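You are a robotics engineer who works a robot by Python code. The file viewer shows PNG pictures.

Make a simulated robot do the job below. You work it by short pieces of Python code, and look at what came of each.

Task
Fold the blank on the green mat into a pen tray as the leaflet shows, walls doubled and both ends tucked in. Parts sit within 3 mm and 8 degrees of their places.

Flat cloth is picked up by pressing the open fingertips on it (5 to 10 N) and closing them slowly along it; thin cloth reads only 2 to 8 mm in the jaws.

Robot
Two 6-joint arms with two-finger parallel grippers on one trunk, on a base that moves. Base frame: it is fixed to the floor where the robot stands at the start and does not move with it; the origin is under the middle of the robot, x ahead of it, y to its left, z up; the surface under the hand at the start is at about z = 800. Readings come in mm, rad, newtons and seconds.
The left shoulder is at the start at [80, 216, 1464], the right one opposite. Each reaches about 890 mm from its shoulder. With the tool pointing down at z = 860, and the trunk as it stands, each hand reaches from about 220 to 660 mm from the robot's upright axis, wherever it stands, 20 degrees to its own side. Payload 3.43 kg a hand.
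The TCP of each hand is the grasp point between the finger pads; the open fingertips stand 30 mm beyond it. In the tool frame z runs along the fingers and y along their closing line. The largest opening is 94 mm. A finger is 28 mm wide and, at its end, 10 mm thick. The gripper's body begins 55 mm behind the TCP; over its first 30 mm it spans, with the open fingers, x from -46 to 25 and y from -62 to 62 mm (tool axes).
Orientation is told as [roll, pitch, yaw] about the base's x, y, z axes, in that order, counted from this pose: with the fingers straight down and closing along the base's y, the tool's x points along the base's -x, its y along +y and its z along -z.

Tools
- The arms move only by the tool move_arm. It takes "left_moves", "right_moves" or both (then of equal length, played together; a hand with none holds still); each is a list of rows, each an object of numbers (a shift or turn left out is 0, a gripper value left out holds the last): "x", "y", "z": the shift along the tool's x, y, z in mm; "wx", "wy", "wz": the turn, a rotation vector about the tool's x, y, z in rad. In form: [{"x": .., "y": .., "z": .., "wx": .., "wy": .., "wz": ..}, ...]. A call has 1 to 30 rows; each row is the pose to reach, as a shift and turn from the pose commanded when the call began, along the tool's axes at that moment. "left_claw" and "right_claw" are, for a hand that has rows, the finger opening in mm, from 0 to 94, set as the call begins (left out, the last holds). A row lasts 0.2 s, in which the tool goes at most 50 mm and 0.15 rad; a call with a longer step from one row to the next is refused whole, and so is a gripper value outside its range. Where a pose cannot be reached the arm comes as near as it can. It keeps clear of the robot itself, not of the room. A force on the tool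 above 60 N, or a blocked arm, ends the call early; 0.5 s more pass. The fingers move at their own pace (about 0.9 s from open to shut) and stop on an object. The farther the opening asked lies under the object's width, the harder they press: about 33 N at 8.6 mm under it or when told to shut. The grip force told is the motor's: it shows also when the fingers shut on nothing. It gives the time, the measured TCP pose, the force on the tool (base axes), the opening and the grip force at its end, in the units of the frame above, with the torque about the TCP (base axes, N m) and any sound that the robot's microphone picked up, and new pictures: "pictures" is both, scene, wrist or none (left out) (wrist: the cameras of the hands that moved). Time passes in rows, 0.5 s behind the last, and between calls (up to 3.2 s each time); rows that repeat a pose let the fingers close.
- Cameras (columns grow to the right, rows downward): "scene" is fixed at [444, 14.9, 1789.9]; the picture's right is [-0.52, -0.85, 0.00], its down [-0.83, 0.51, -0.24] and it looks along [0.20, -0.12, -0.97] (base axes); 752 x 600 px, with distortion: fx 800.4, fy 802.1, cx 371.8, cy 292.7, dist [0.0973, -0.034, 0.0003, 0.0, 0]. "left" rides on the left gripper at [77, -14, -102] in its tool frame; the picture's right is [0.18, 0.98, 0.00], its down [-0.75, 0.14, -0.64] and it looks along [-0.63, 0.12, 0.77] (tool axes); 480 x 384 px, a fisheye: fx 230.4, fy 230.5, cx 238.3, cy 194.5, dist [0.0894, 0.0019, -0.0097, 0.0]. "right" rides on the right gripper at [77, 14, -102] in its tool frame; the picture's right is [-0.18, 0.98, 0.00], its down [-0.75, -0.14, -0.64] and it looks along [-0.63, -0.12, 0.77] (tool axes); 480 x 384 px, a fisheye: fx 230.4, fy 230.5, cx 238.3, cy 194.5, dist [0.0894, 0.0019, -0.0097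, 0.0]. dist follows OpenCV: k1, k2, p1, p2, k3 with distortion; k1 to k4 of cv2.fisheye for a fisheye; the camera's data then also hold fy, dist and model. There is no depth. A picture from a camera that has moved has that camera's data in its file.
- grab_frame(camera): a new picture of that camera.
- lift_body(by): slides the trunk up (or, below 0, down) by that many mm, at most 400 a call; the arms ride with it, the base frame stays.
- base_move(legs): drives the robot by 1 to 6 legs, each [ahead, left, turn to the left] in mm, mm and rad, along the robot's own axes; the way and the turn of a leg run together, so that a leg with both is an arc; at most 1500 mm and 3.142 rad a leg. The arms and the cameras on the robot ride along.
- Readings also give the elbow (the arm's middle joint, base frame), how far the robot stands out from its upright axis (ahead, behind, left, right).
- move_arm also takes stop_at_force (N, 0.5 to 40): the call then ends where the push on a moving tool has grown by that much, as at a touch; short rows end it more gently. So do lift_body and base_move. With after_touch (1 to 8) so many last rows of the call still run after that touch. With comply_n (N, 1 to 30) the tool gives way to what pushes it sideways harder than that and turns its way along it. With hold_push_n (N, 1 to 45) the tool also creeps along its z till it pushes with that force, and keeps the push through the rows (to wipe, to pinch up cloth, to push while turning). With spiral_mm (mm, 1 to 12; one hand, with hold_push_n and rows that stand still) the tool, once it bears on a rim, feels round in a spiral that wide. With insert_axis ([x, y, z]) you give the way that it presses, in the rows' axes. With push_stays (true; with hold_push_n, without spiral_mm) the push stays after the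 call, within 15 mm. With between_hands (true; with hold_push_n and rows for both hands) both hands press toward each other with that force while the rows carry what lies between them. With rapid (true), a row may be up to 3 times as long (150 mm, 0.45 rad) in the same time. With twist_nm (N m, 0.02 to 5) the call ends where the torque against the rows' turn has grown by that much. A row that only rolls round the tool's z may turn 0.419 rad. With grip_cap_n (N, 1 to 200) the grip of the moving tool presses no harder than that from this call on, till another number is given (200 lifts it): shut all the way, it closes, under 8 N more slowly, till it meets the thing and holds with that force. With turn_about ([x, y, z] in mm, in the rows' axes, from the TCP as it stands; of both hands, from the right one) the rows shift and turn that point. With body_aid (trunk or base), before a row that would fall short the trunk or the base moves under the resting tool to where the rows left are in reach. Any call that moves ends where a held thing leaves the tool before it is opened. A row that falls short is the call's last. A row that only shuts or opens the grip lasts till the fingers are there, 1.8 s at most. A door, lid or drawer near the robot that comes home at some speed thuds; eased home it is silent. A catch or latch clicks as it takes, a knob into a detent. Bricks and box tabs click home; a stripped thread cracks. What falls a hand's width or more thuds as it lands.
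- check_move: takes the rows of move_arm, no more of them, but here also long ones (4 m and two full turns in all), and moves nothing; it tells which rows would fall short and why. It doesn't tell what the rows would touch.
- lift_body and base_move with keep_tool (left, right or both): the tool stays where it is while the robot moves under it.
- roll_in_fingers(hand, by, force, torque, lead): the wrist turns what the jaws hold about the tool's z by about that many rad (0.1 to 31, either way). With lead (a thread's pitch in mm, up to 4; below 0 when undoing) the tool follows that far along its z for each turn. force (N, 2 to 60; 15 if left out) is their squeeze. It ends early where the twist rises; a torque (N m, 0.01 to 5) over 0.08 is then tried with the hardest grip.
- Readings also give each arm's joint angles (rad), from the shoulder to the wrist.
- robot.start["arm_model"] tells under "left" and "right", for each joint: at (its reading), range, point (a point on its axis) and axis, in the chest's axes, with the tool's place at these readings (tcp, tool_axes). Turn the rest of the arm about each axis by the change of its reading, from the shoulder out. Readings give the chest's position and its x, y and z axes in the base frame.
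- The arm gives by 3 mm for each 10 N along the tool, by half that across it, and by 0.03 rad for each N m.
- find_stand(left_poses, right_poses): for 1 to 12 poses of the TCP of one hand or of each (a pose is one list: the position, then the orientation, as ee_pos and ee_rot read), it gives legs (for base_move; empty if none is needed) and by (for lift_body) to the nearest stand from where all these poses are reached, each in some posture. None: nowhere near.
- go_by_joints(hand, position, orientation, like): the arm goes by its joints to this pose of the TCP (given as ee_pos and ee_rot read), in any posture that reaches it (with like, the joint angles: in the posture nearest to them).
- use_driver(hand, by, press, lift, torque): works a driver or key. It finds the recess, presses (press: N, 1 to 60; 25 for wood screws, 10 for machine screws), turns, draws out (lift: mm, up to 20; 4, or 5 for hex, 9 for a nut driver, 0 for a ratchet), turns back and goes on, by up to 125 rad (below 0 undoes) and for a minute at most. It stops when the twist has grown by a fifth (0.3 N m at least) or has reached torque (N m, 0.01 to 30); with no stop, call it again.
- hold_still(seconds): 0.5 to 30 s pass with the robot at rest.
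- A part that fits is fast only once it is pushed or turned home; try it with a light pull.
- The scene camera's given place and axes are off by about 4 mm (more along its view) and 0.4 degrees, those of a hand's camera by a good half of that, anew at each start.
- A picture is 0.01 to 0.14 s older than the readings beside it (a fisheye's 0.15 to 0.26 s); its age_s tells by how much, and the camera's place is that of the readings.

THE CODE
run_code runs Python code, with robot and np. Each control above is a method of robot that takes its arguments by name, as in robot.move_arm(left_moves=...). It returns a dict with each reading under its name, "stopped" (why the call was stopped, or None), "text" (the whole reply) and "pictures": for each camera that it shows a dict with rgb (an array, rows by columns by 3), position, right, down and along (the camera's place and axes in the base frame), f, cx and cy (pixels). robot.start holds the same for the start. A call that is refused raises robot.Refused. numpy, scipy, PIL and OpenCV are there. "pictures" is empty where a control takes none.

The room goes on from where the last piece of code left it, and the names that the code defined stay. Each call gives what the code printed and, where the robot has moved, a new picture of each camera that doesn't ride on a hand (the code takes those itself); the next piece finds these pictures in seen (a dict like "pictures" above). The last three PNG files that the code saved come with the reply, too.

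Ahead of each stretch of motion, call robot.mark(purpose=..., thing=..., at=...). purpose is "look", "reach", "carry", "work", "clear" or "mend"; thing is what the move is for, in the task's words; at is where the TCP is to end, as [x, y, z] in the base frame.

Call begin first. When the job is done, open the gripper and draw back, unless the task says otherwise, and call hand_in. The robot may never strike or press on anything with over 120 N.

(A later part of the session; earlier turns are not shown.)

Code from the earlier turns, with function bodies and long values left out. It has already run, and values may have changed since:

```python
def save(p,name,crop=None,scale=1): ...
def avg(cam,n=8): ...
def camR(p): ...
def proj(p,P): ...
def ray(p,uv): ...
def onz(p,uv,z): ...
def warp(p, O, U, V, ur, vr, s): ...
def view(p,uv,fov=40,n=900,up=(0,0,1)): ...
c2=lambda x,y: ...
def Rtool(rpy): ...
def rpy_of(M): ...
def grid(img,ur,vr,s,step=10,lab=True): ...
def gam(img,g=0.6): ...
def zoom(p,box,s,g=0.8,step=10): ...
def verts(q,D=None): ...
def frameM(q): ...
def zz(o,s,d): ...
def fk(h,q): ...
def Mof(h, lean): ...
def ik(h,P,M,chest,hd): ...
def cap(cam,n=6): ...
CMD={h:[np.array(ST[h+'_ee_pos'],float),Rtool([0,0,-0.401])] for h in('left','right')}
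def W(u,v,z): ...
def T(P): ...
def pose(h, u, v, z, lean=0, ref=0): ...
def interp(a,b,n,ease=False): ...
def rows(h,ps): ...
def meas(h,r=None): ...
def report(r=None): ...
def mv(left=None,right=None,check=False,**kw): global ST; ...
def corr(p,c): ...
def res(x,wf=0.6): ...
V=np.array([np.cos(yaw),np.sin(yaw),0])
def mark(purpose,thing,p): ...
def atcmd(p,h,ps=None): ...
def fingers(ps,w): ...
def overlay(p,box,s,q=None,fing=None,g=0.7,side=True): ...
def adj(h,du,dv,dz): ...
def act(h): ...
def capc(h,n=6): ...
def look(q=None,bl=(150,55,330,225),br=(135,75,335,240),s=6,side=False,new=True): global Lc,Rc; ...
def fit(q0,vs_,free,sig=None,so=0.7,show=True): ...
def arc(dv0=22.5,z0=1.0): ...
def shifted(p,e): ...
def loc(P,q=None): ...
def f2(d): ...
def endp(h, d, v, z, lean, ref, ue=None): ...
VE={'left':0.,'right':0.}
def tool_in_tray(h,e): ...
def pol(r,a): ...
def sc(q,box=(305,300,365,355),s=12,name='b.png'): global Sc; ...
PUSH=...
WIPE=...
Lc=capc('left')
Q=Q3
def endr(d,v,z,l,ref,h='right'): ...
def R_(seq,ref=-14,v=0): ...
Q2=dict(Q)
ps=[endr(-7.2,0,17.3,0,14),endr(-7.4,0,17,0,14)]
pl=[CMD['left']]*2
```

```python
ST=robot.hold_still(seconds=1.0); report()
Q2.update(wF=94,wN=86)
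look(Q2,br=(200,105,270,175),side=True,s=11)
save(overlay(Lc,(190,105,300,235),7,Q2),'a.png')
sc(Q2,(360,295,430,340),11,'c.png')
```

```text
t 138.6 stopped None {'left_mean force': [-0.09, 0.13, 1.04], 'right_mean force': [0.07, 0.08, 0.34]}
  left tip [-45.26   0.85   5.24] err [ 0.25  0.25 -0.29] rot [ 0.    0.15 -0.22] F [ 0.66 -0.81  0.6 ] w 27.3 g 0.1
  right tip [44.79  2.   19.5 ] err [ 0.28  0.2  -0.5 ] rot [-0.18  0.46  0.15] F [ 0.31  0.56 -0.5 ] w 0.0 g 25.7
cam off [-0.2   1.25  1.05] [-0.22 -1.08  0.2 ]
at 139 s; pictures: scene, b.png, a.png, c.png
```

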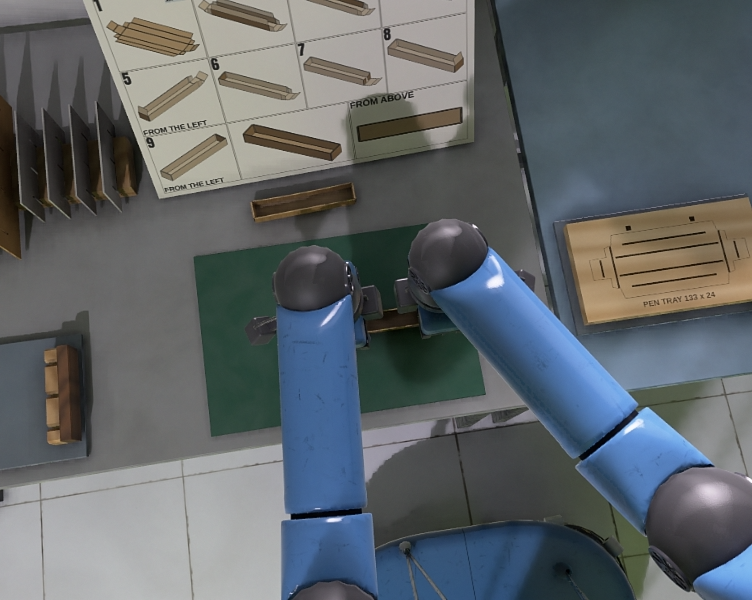

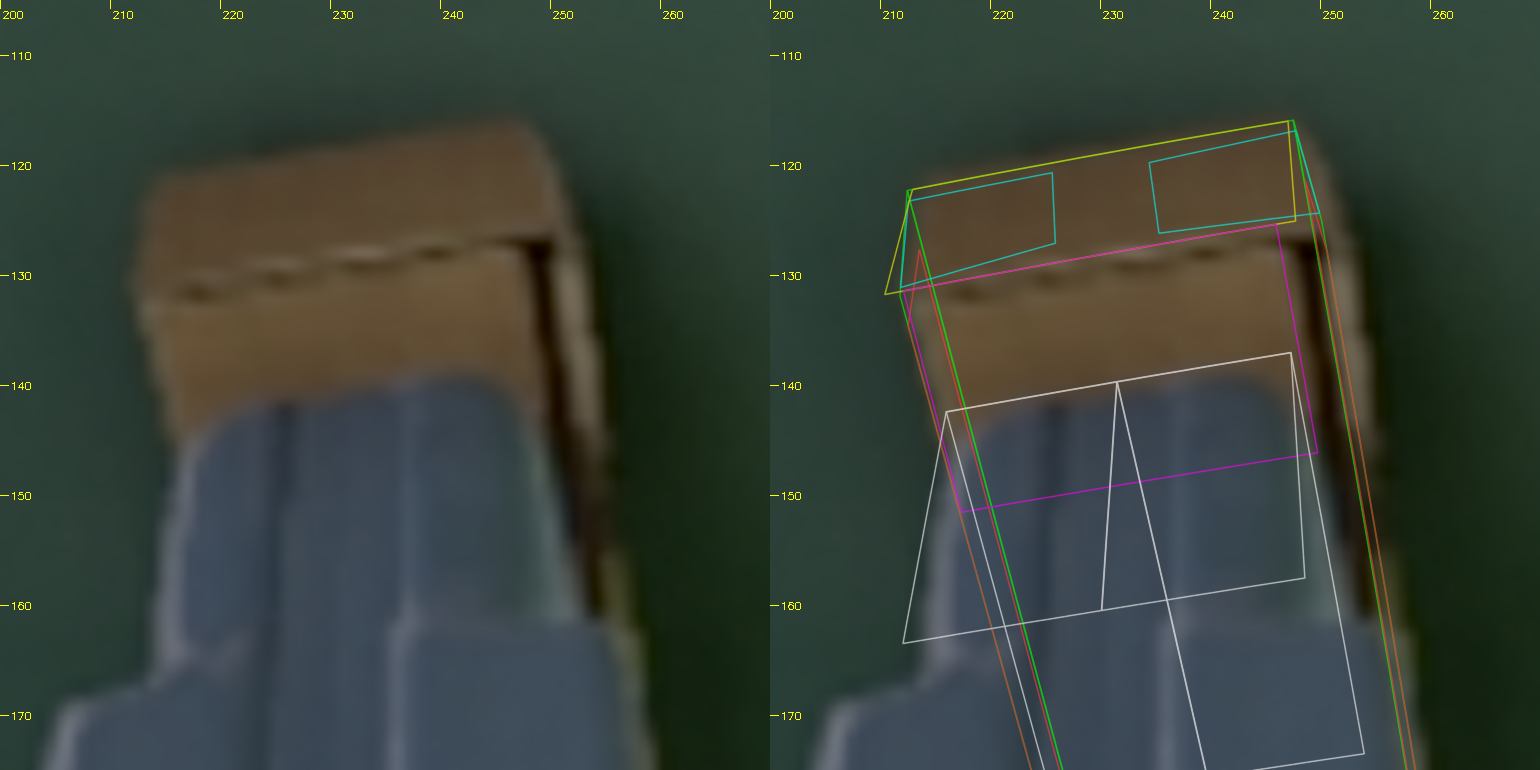

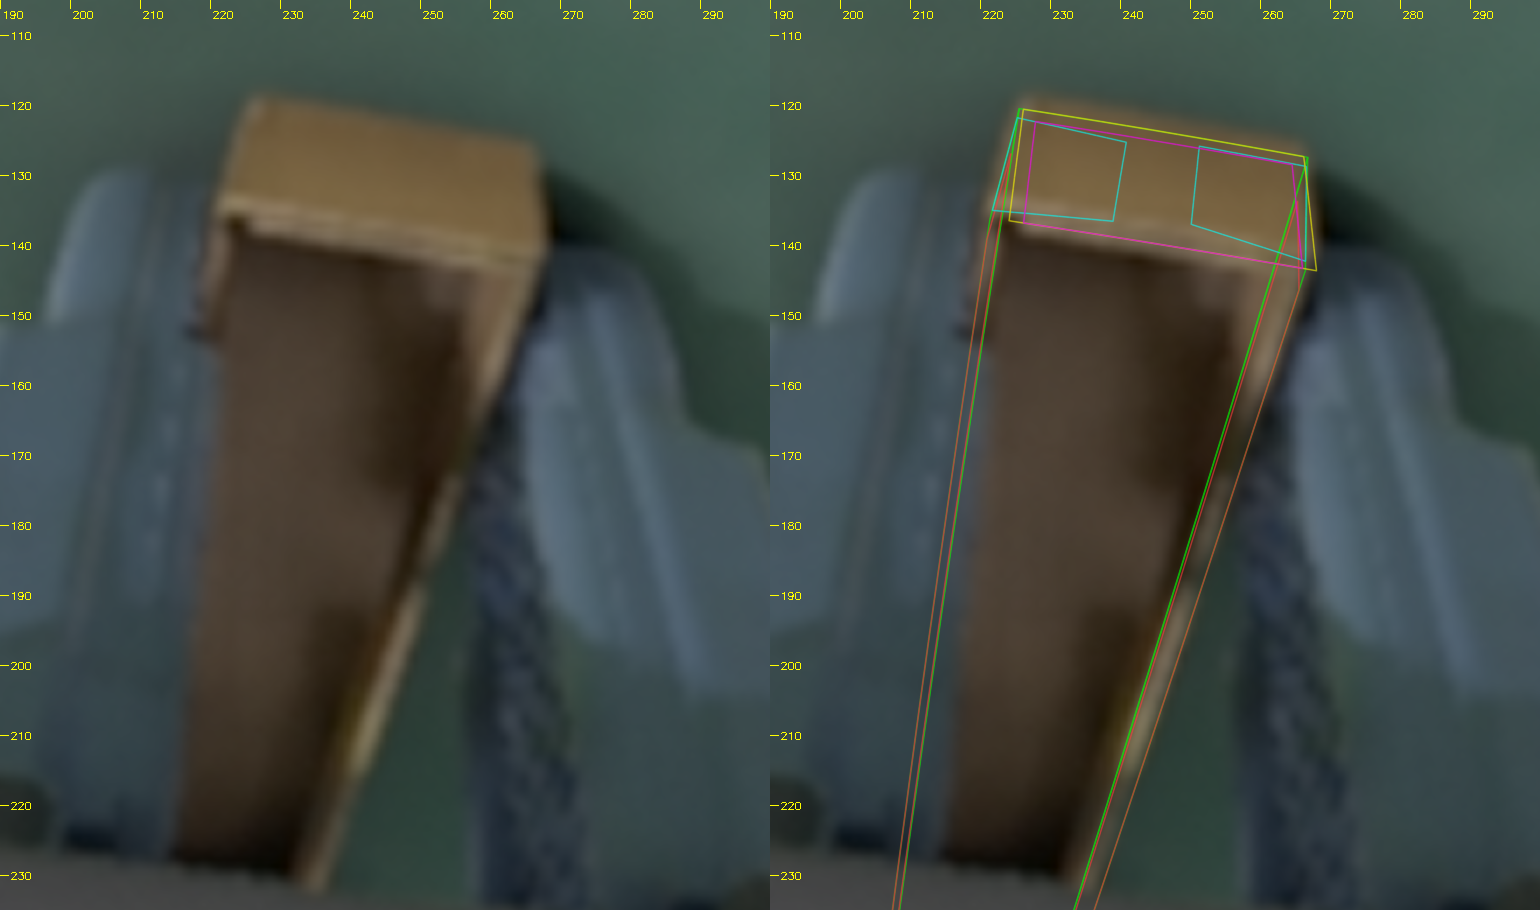

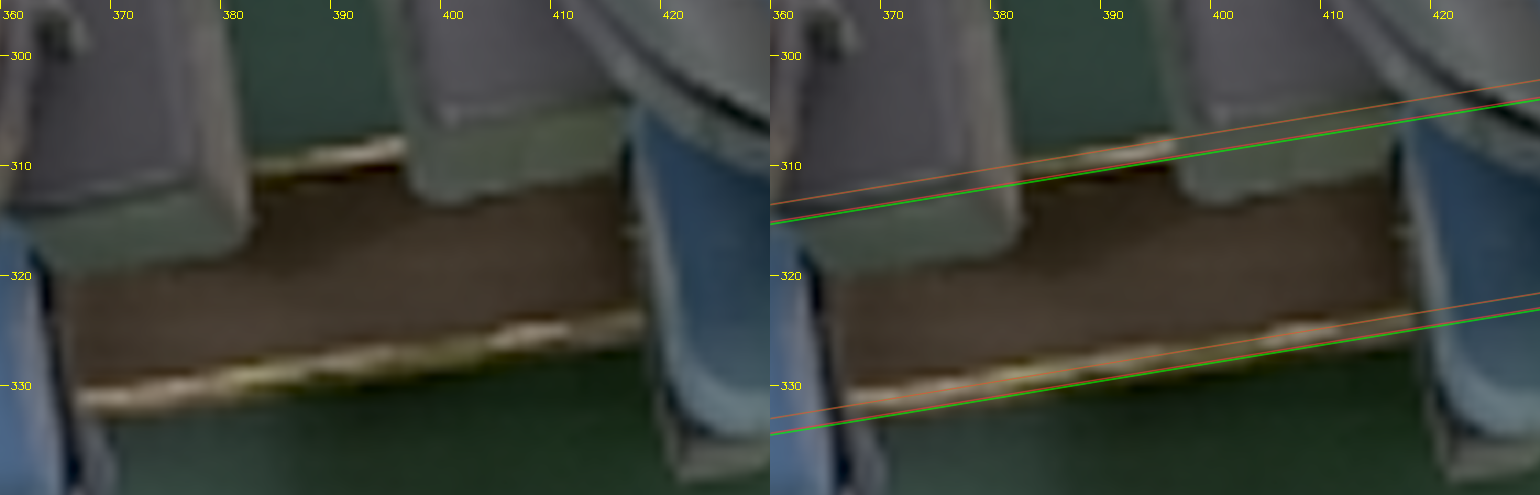

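```python
VE['right']=1.7
ps=[endr(-7.4,0,18.2,0,14)]+[endr(-7.4,0,19.3,0,14)]*4
mark('work','right tuck of the blank',ps[-1]); mv(None,ps)
Q2.update(wF=88,wN=85,tR=80)
look(Q2,br=(200,105,270,175),side=True,s=11)
save(overlay(Lc,(190,105,300,235),7,Q2),'a.png')
sc(Q2,(360,295,430,340),11,'c.png')
```

```text
t 139.7 stopped None {'left_mean force': [0.0, -0.14, 1.29], 'right_mean force': [0.38, 0.01, -0.42], "right joints allow a turn about the tool's z of": [2.443, -1.92]}
  left tip [-45.32   0.85   5.23] err [ 0.19  0.25 -0.3 ] rot [ 0.    0.26 -0.22] F [ 0.6 -0.4  1.2] w 27.2 g 0.1
  right tip [44.27  0.38 22.4 ] err [-0.23 -1.02  0.1 ] rot [-0.18  0.46  0.15] F [0.24 0.21 0.1 ] w 0.0 g 25.7
cam off [-0.2   1.25  1.05] [ 1.44  0.01 -0.6 ]
at 140 s; pictures: scene, b.png, a.png, c.png
```

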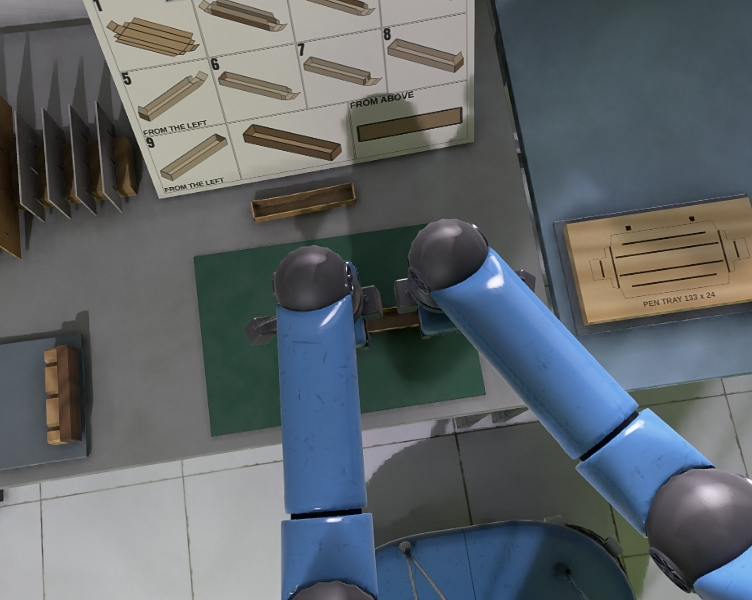

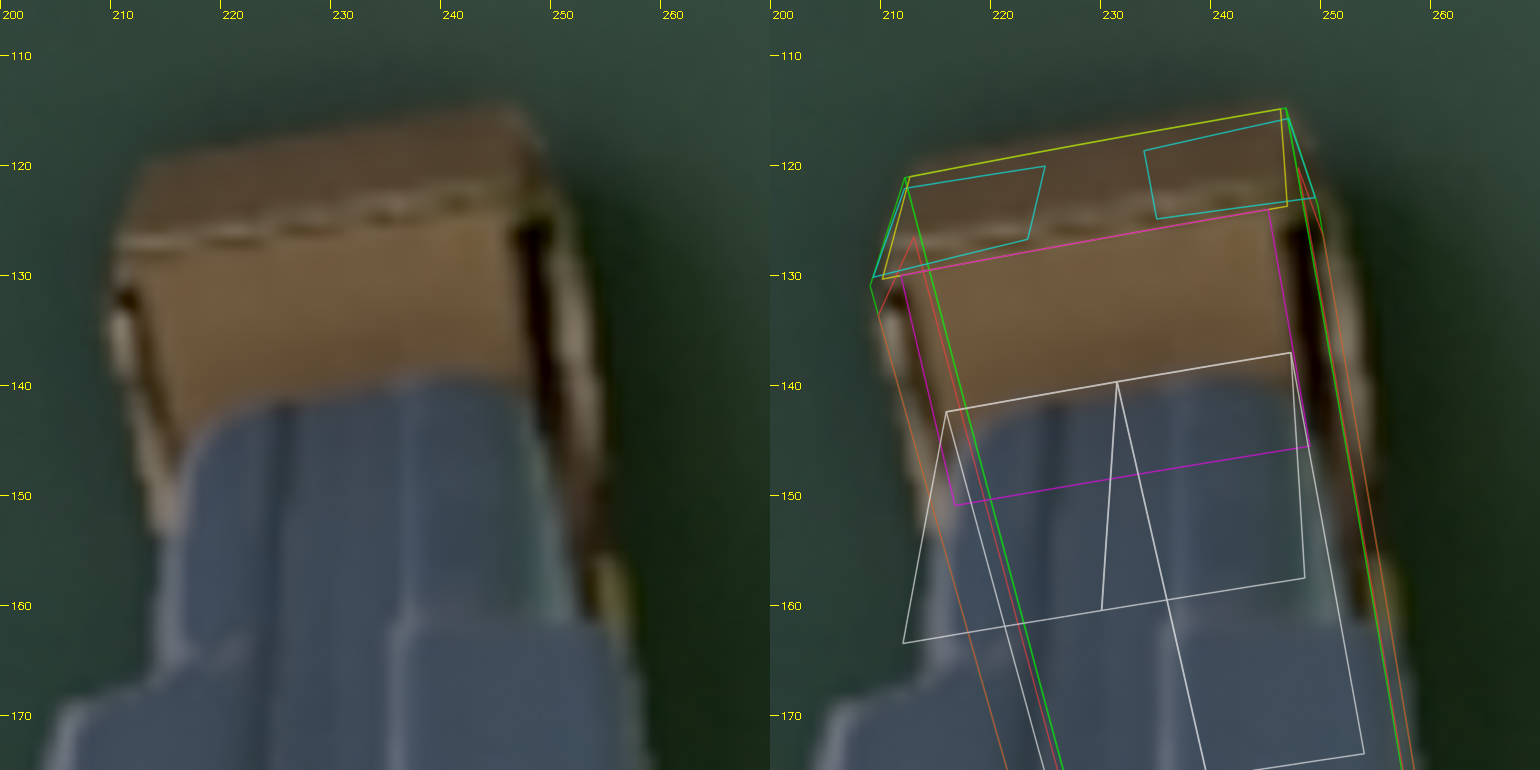

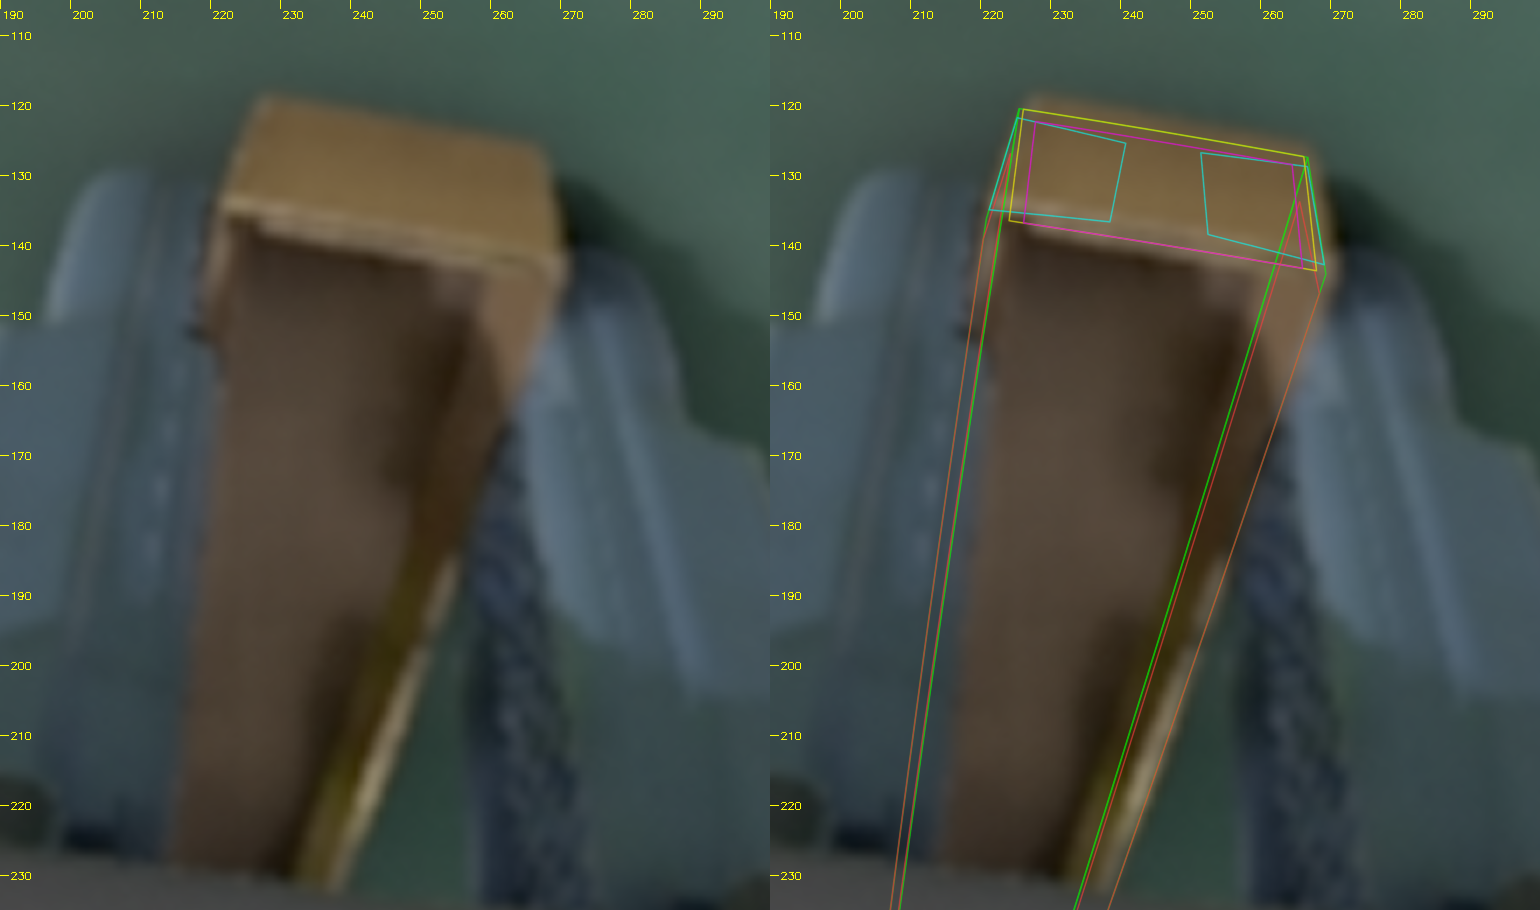

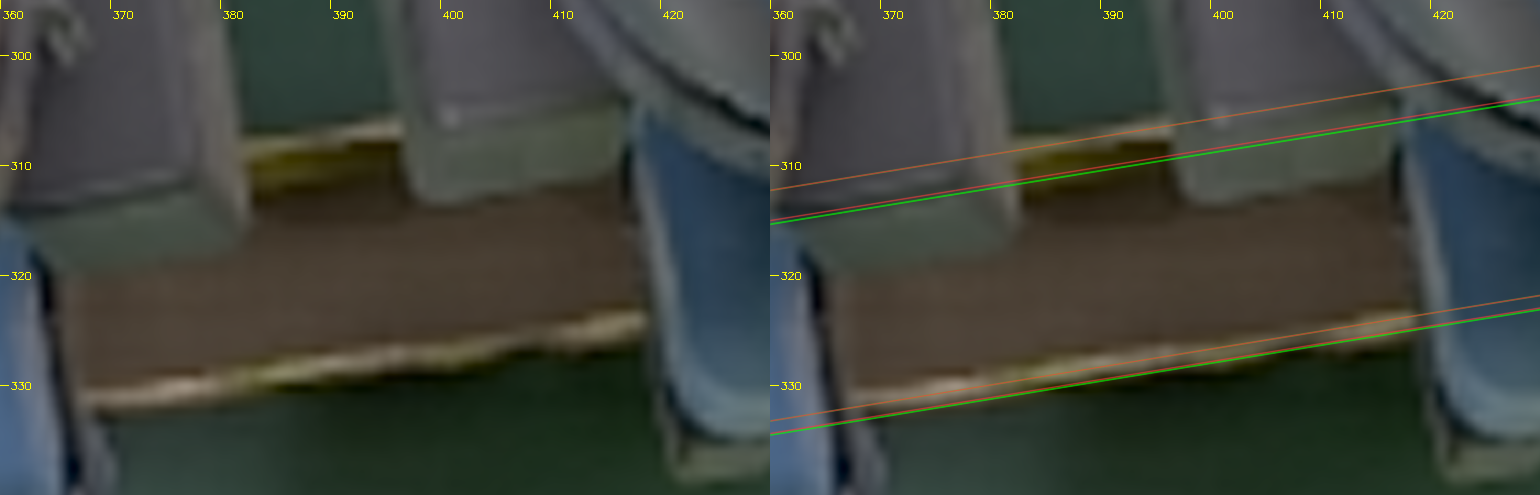

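```python
VE['right']=1.5
ps=[endr(d,0,z,0,14) for d,z in[(-8.2,18.4),(-9,17.2),(-9.3,15.5),(-9.1,13.3),(-8.5,11.3),(-7.6,9),(-6.6,6.5)]]
mark('work','right tuck of the blank',ps[-1]); mv(None,ps)
Q2.update(wF=86,wN=82,tR=135,nR=90)
look(Q2,br=(200,105,270,175),side=True,s=11)
save(overlay(Lc,(190,105,300,235),7,Q2),'a.png')
sc(Q2,(360,295,430,340),11,'c.png')
```

```text
t 141.4 stopped None {"right joints allow a turn about the tool's z of": [4.014, -1.92]}
  left tip [-45.41   0.81   5.23] err [ 0.1   0.21 -0.3 ] rot [ 0.    0.26 -0.22] F [0.24 0.21 1.2 ] w 27.2 g 0.1
  right tip [44.9  -0.34  9.6 ] err [-0.41 -1.55  0.1 ] rot [-0.18  0.46  0.15] F [0.28 0.12 0.1 ] w 0.0 g 25.8
cam off [-0.2   1.25  1.05] [ 0.29 -0.27 -0.5 ]
at 142 s; pictures: scene, b.png, a.png, c.png
```

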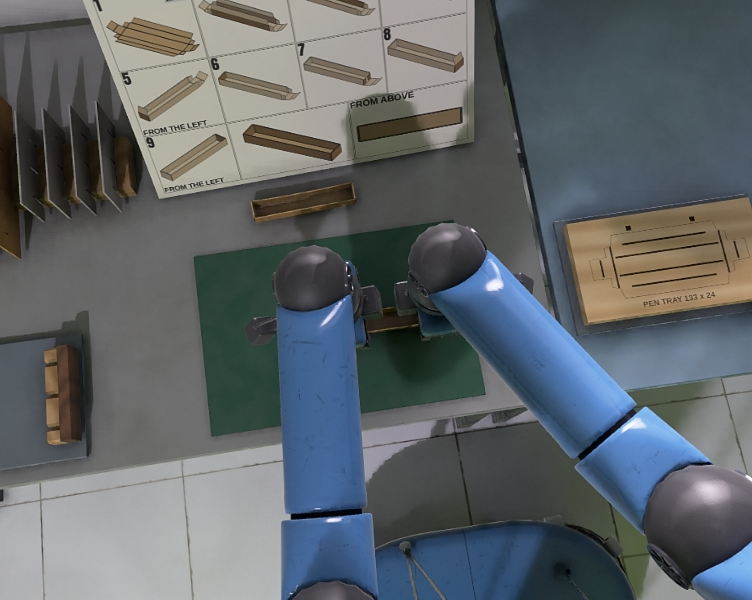

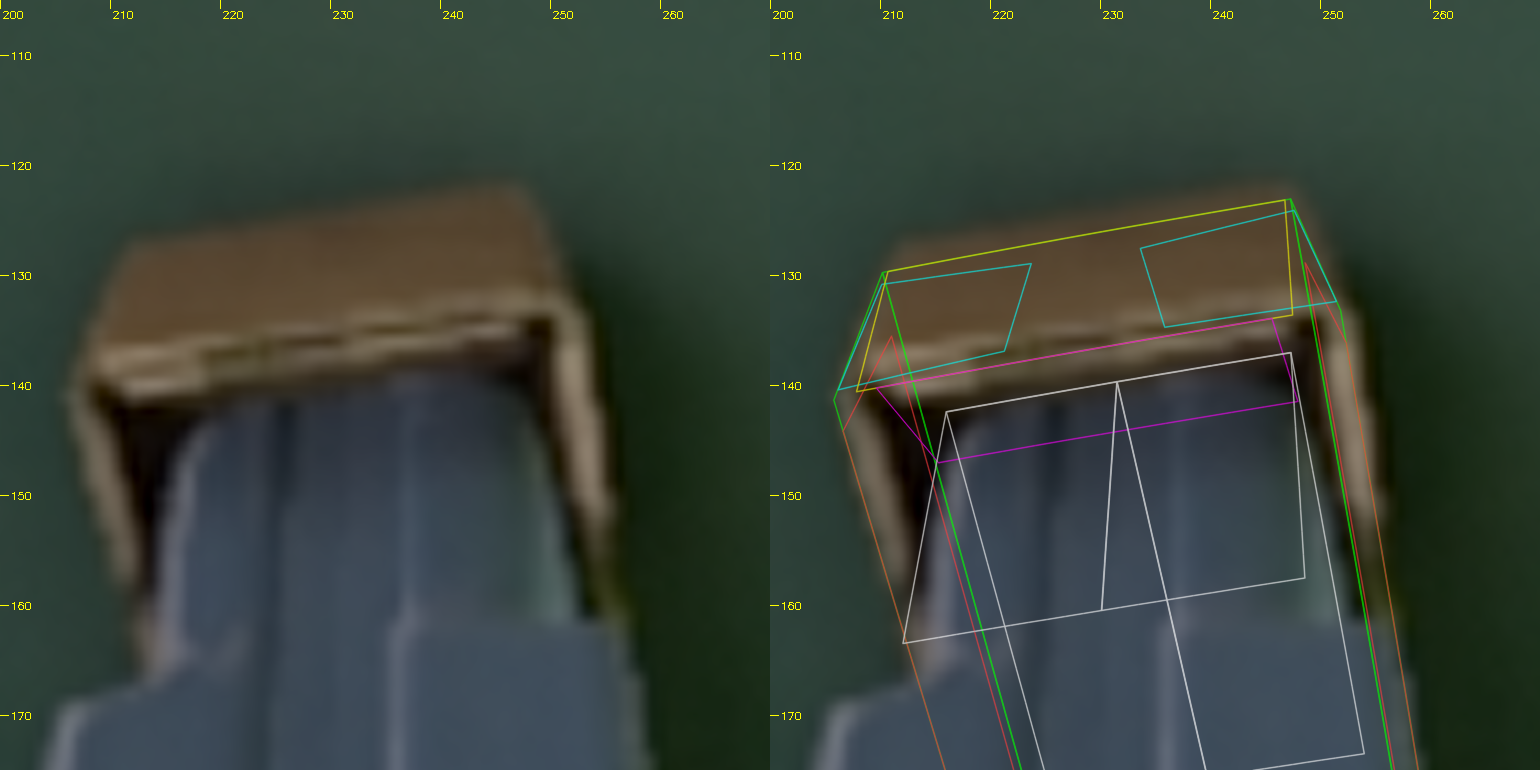

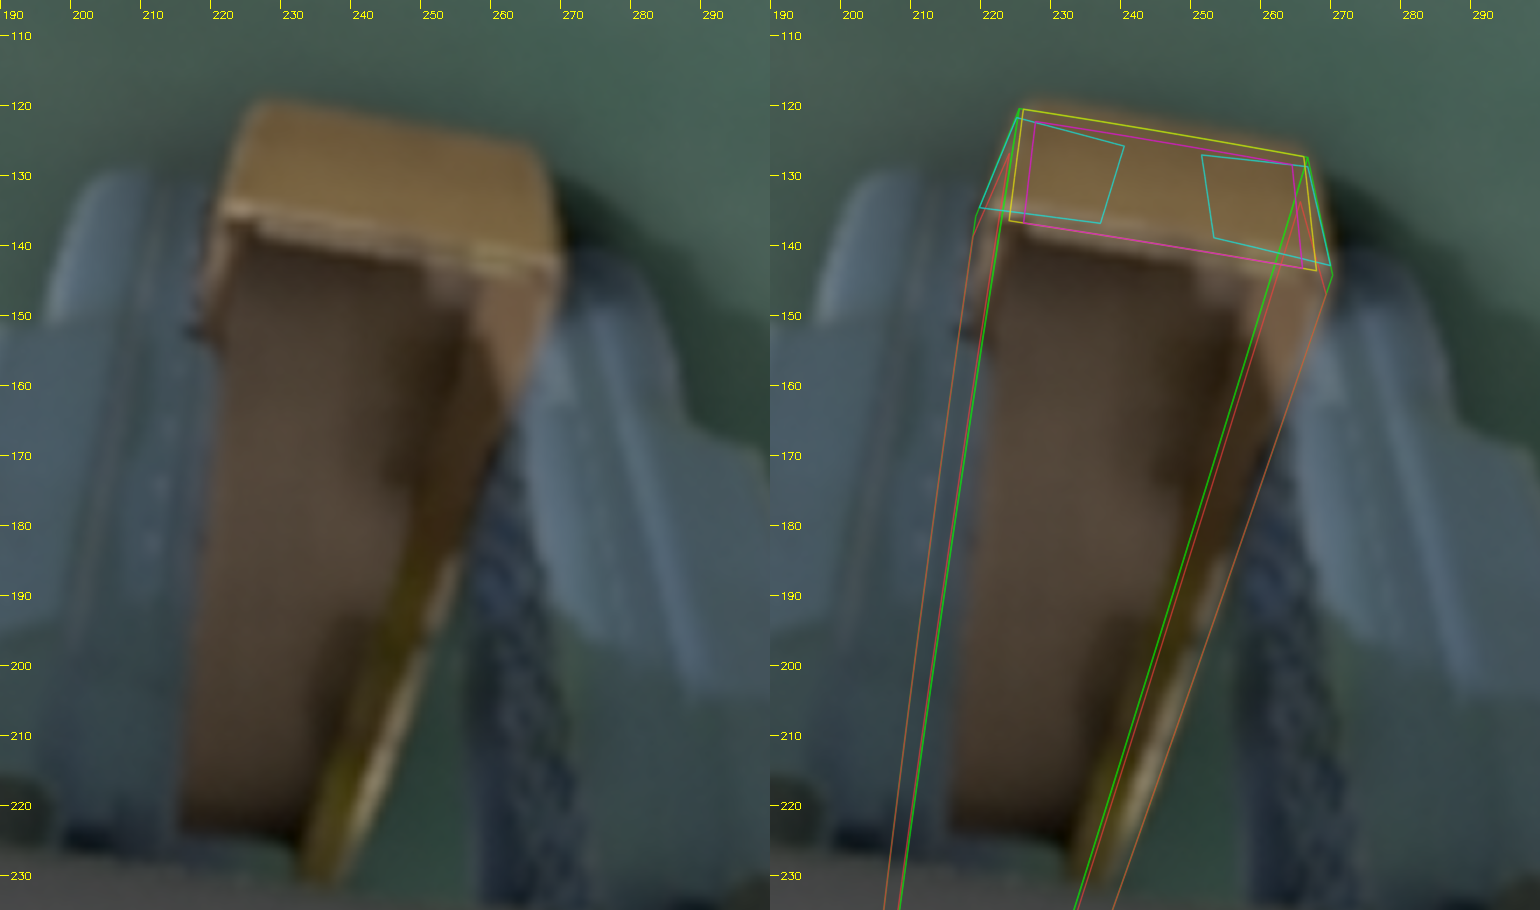

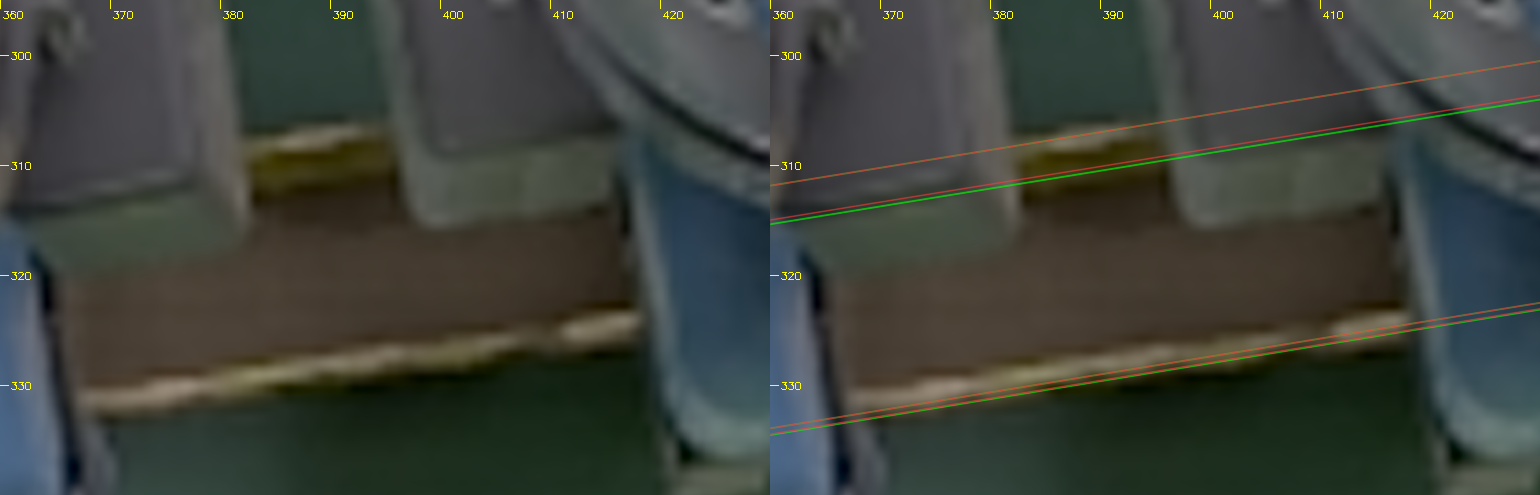

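```python
VE['right']=1.8
ps=[endr(d,0,z,l,14) for d,z,l in[(-6.5,6.2,0),(-6.2,5.6,0),(-5.8,4.8,0),(-5.4,4,0),(-4.9,3.1,0),(-4.4,2.4,0),(-3.8,1.9,0),(-3.2,1.9,-0.5),(-2.4,1.9,-1),(-1.6,1.9,-1),(-0.9,1.9,-1),(-0.5,1.9,-1),(-0.5,1.9,-1),(-0.5,1.9,-1)]]
pl=[[CMD['left'][0]+0.4*V,CMD['left'][1]]]*len(ps)
mark('work','right tuck of the blank',ps[-1]); r=mv(pl,ps,left_claw=20)
Q2.update(wF=91,wN=91,tR=180,nR=90)
look(Q2,br=(200,110,270,180),side=True,s=11)
save(overlay(Lc,(190,105,300,235),7,Q2),'a.png')
sc(Q2,(360,295,430,340),11,'c.png')
```

```text
t 144.9 stopped None {'left_mean force': [-0.62, -1.47, 1.31], 'right_mean force': [0.65, 1.52, 0.06], "left joints allow a turn about the tool's z of": [1.396, -2.443], "right joints allow a turn about the tool's z of": [4.014, -1.92]}
  left tip [-45.16   1.11   5.24] err [ 0.36  0.11 -0.29] rot [ 0.    0.15 -0.22] F [0.83 0.35 1.5 ] w 24.1 g 3.3
  right tip [51.05  0.87  4.2 ] err [-0.35 -0.72 -0.45] rot [-0.    0.2   0.09] F [-2.05 -0.53  0.7 ] w 0.0 g 25.6
cam off [-0.05  1.02  0.95] [ 0.72 -0.43 -0.03]
at 145 s; pictures: scene, b.png, a.png, c.png
```

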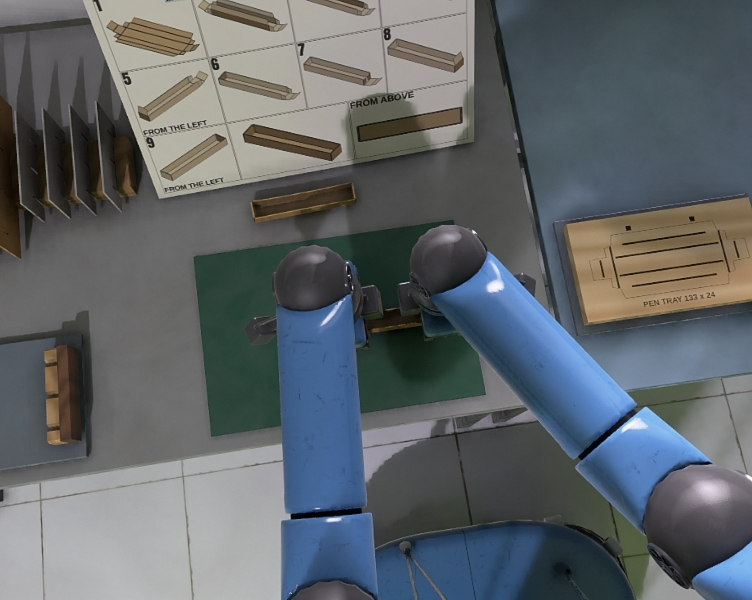

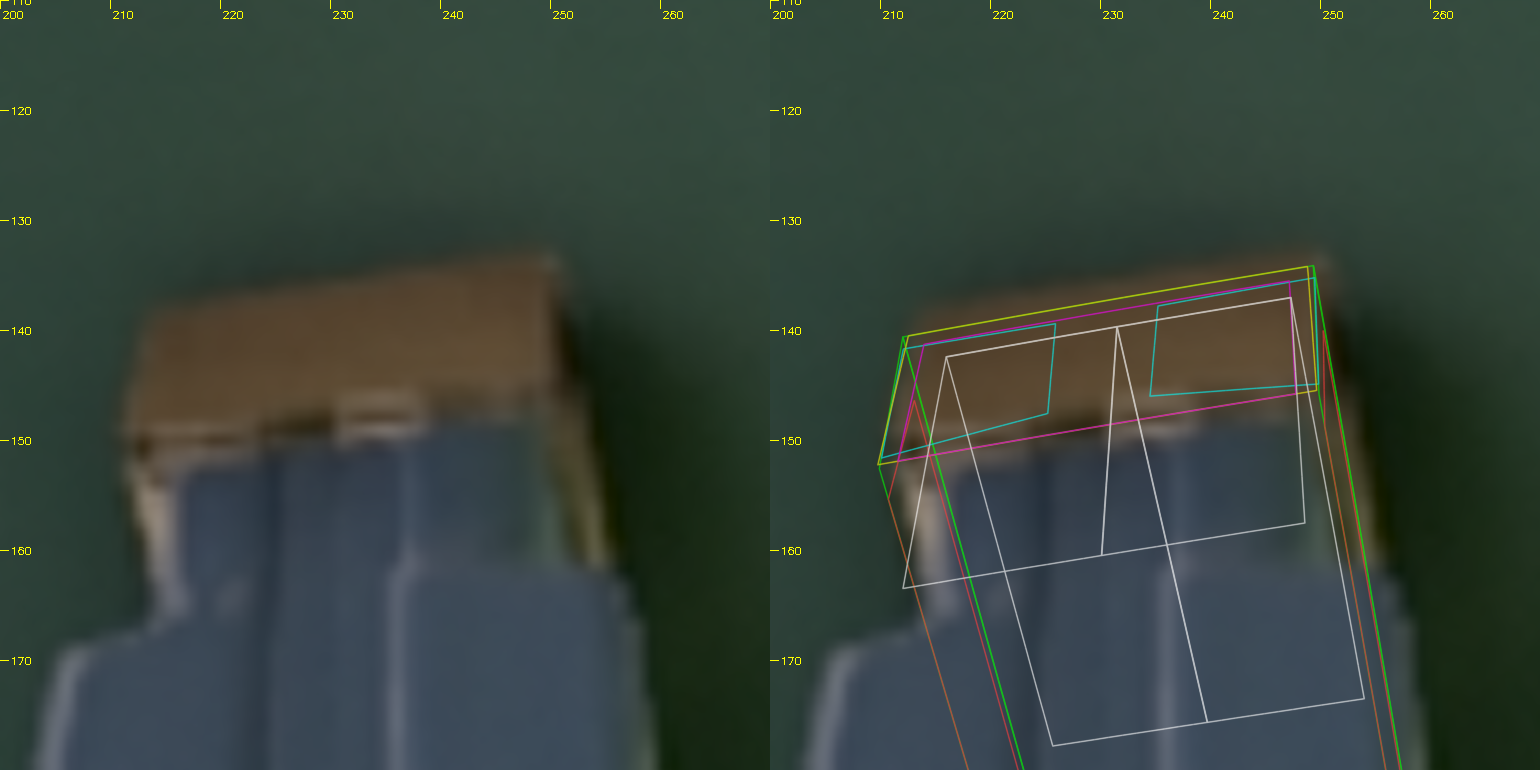

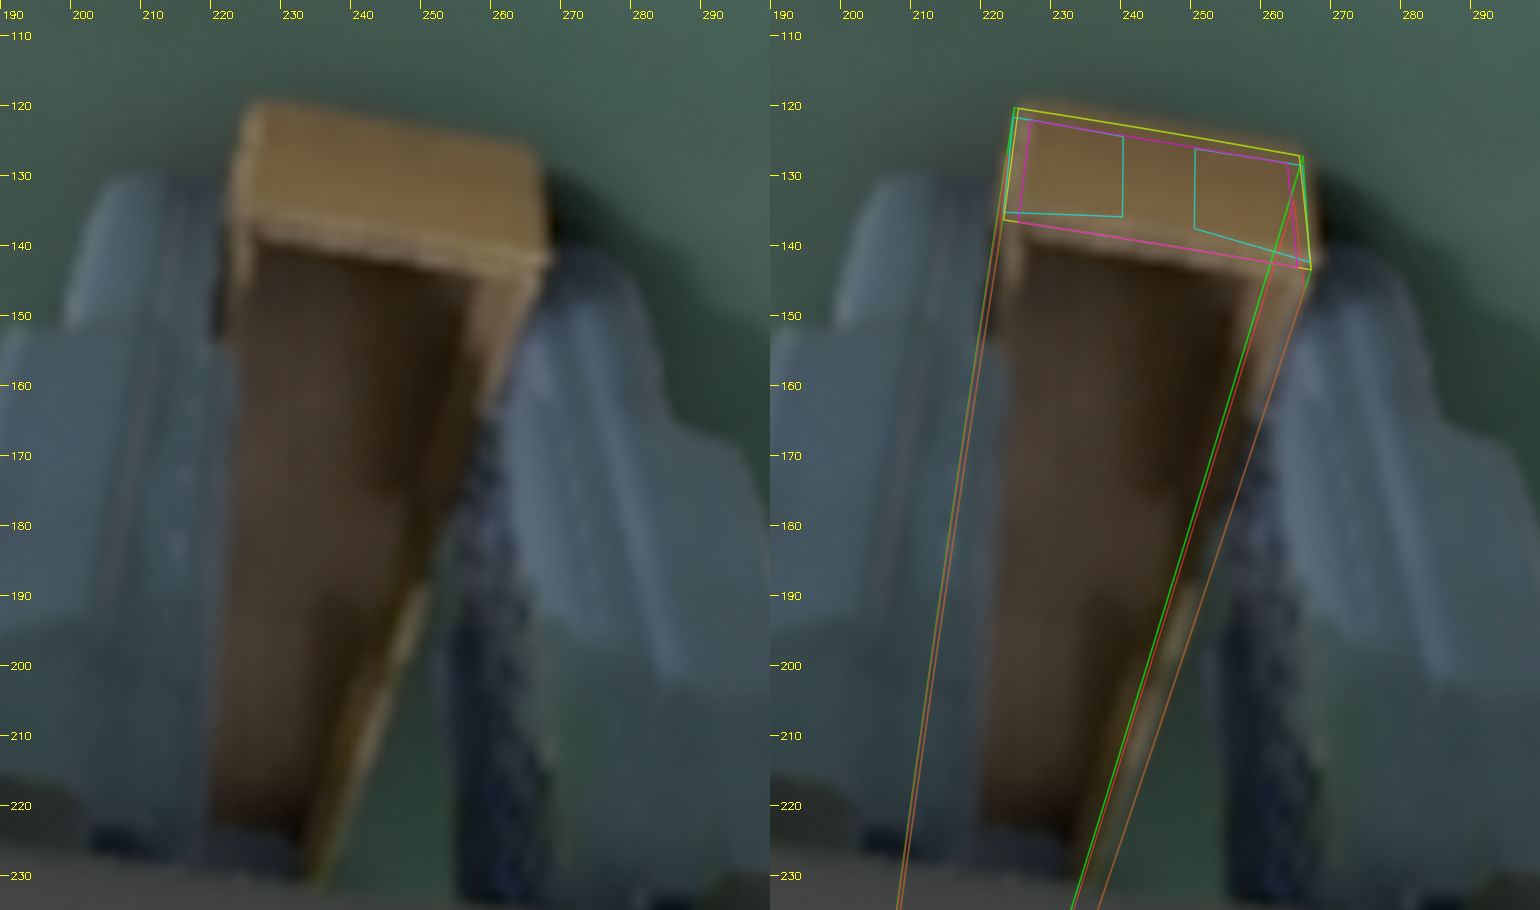

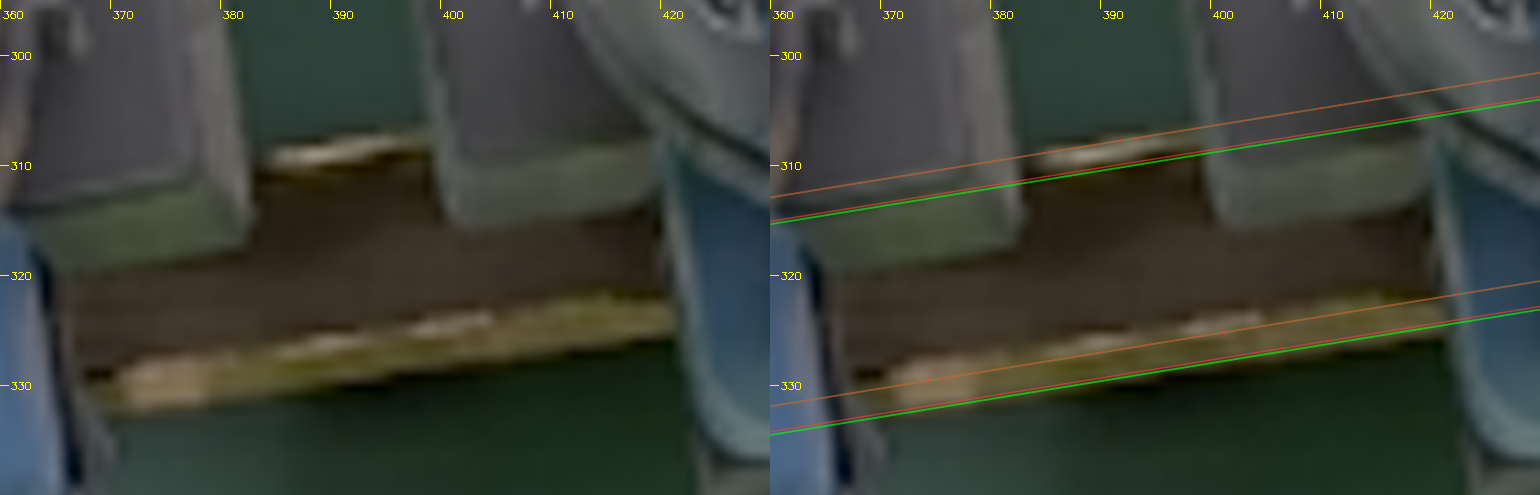

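```python
VE['right']=1.5
ps=[endr(d,0,z,l,14) for d,z,l in[(0,1.8,-1),(0.5,1.8,-1),(0.8,1.8,-1),(0.8,1.8,-1),(0.8,1.8,-1),(0.8,1.8,-1)]]
mark('work','right tuck of the blank',ps[-1]); r=mv(None,ps); print(r['text'][:900])
look(Q2,br=(200,110,270,180),side=True,s=11)
save(overlay(Lc,(190,105,300,235),7,Q2),'a.png')
```

```text
t 146.2 stopped None {'left_mean force': [-1.29, -2.73, 1.18], 'right_mean force': [1.24, 3.03, 0.25], "right joints allow a turn about the tool's z of": [4.014, -1.92]}
  left tip [-45.41   0.16   5.86] err [ 0.1  -0.84  0.33] rot [-0.06 -0.08 -0.23] F [ 2.65 -0.63  0.8 ] w 24.1 g 2.6
  right tip [51.82  1.28  3.9 ] err [-0.88 -0.04 -0.65] rot [0.11 0.31 0.09] F [-4.01 -0.27  0.9 ] w 0.0 g 26.2
t: 146.2
left_ee_pos: [624.1, -69.7, 835.4]
left_ee_rot: [-0.001, -0.176, -1.971]
left_wrist_force: [-1.6, -2.2, 0.8]
left_mean force: [-1.29, -2.73, 1.18]
left_wrist_torque: [-0.1, 0.01, 0.01]
left_grip_width: 24.1
left_grasp_force: 2.6
left_joint angles: [-0.07, 0.286, 0.0, 1.276, 0.175, -1.548, -1.501]
left_elbow: [356.2, 109.7, 1078.0]
right_ee_pos: [585.6, -164.3, 833.9]
right_ee_rot: [-0.002, 0.012, 1.19]
right_wrist_force: [1.3, 3.8, 0.9]
right_mean force: [1.24, 3.03, 0.25]
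right_wrist_torque: [0.07, -0.07, -0.03]
right_grip_width: 0.0
right_grasp_force: 26.2
right_joint angles: [-0.527, 0.532, 0.0, 0.899, -0.009, -1.435, -1.061]
right_elbow: [278.1, -202.0, 1119.6]
right joints allow a turn about the tool's z of: [4.014, -1.92]
trunk travel left (down, up): [-746.0, 94.0]
robot x, y, heading: [78.0, 1.5, -0.397]
stands out: [586.0, 406.0, 346.0, 359.0]
chest position: [75.9, 2.5
cam off [-0.77  1.01 -1.15] [ 0.58 -0.61 -1.21]
at 146 s; pictures: scene, b.png, a.png
```

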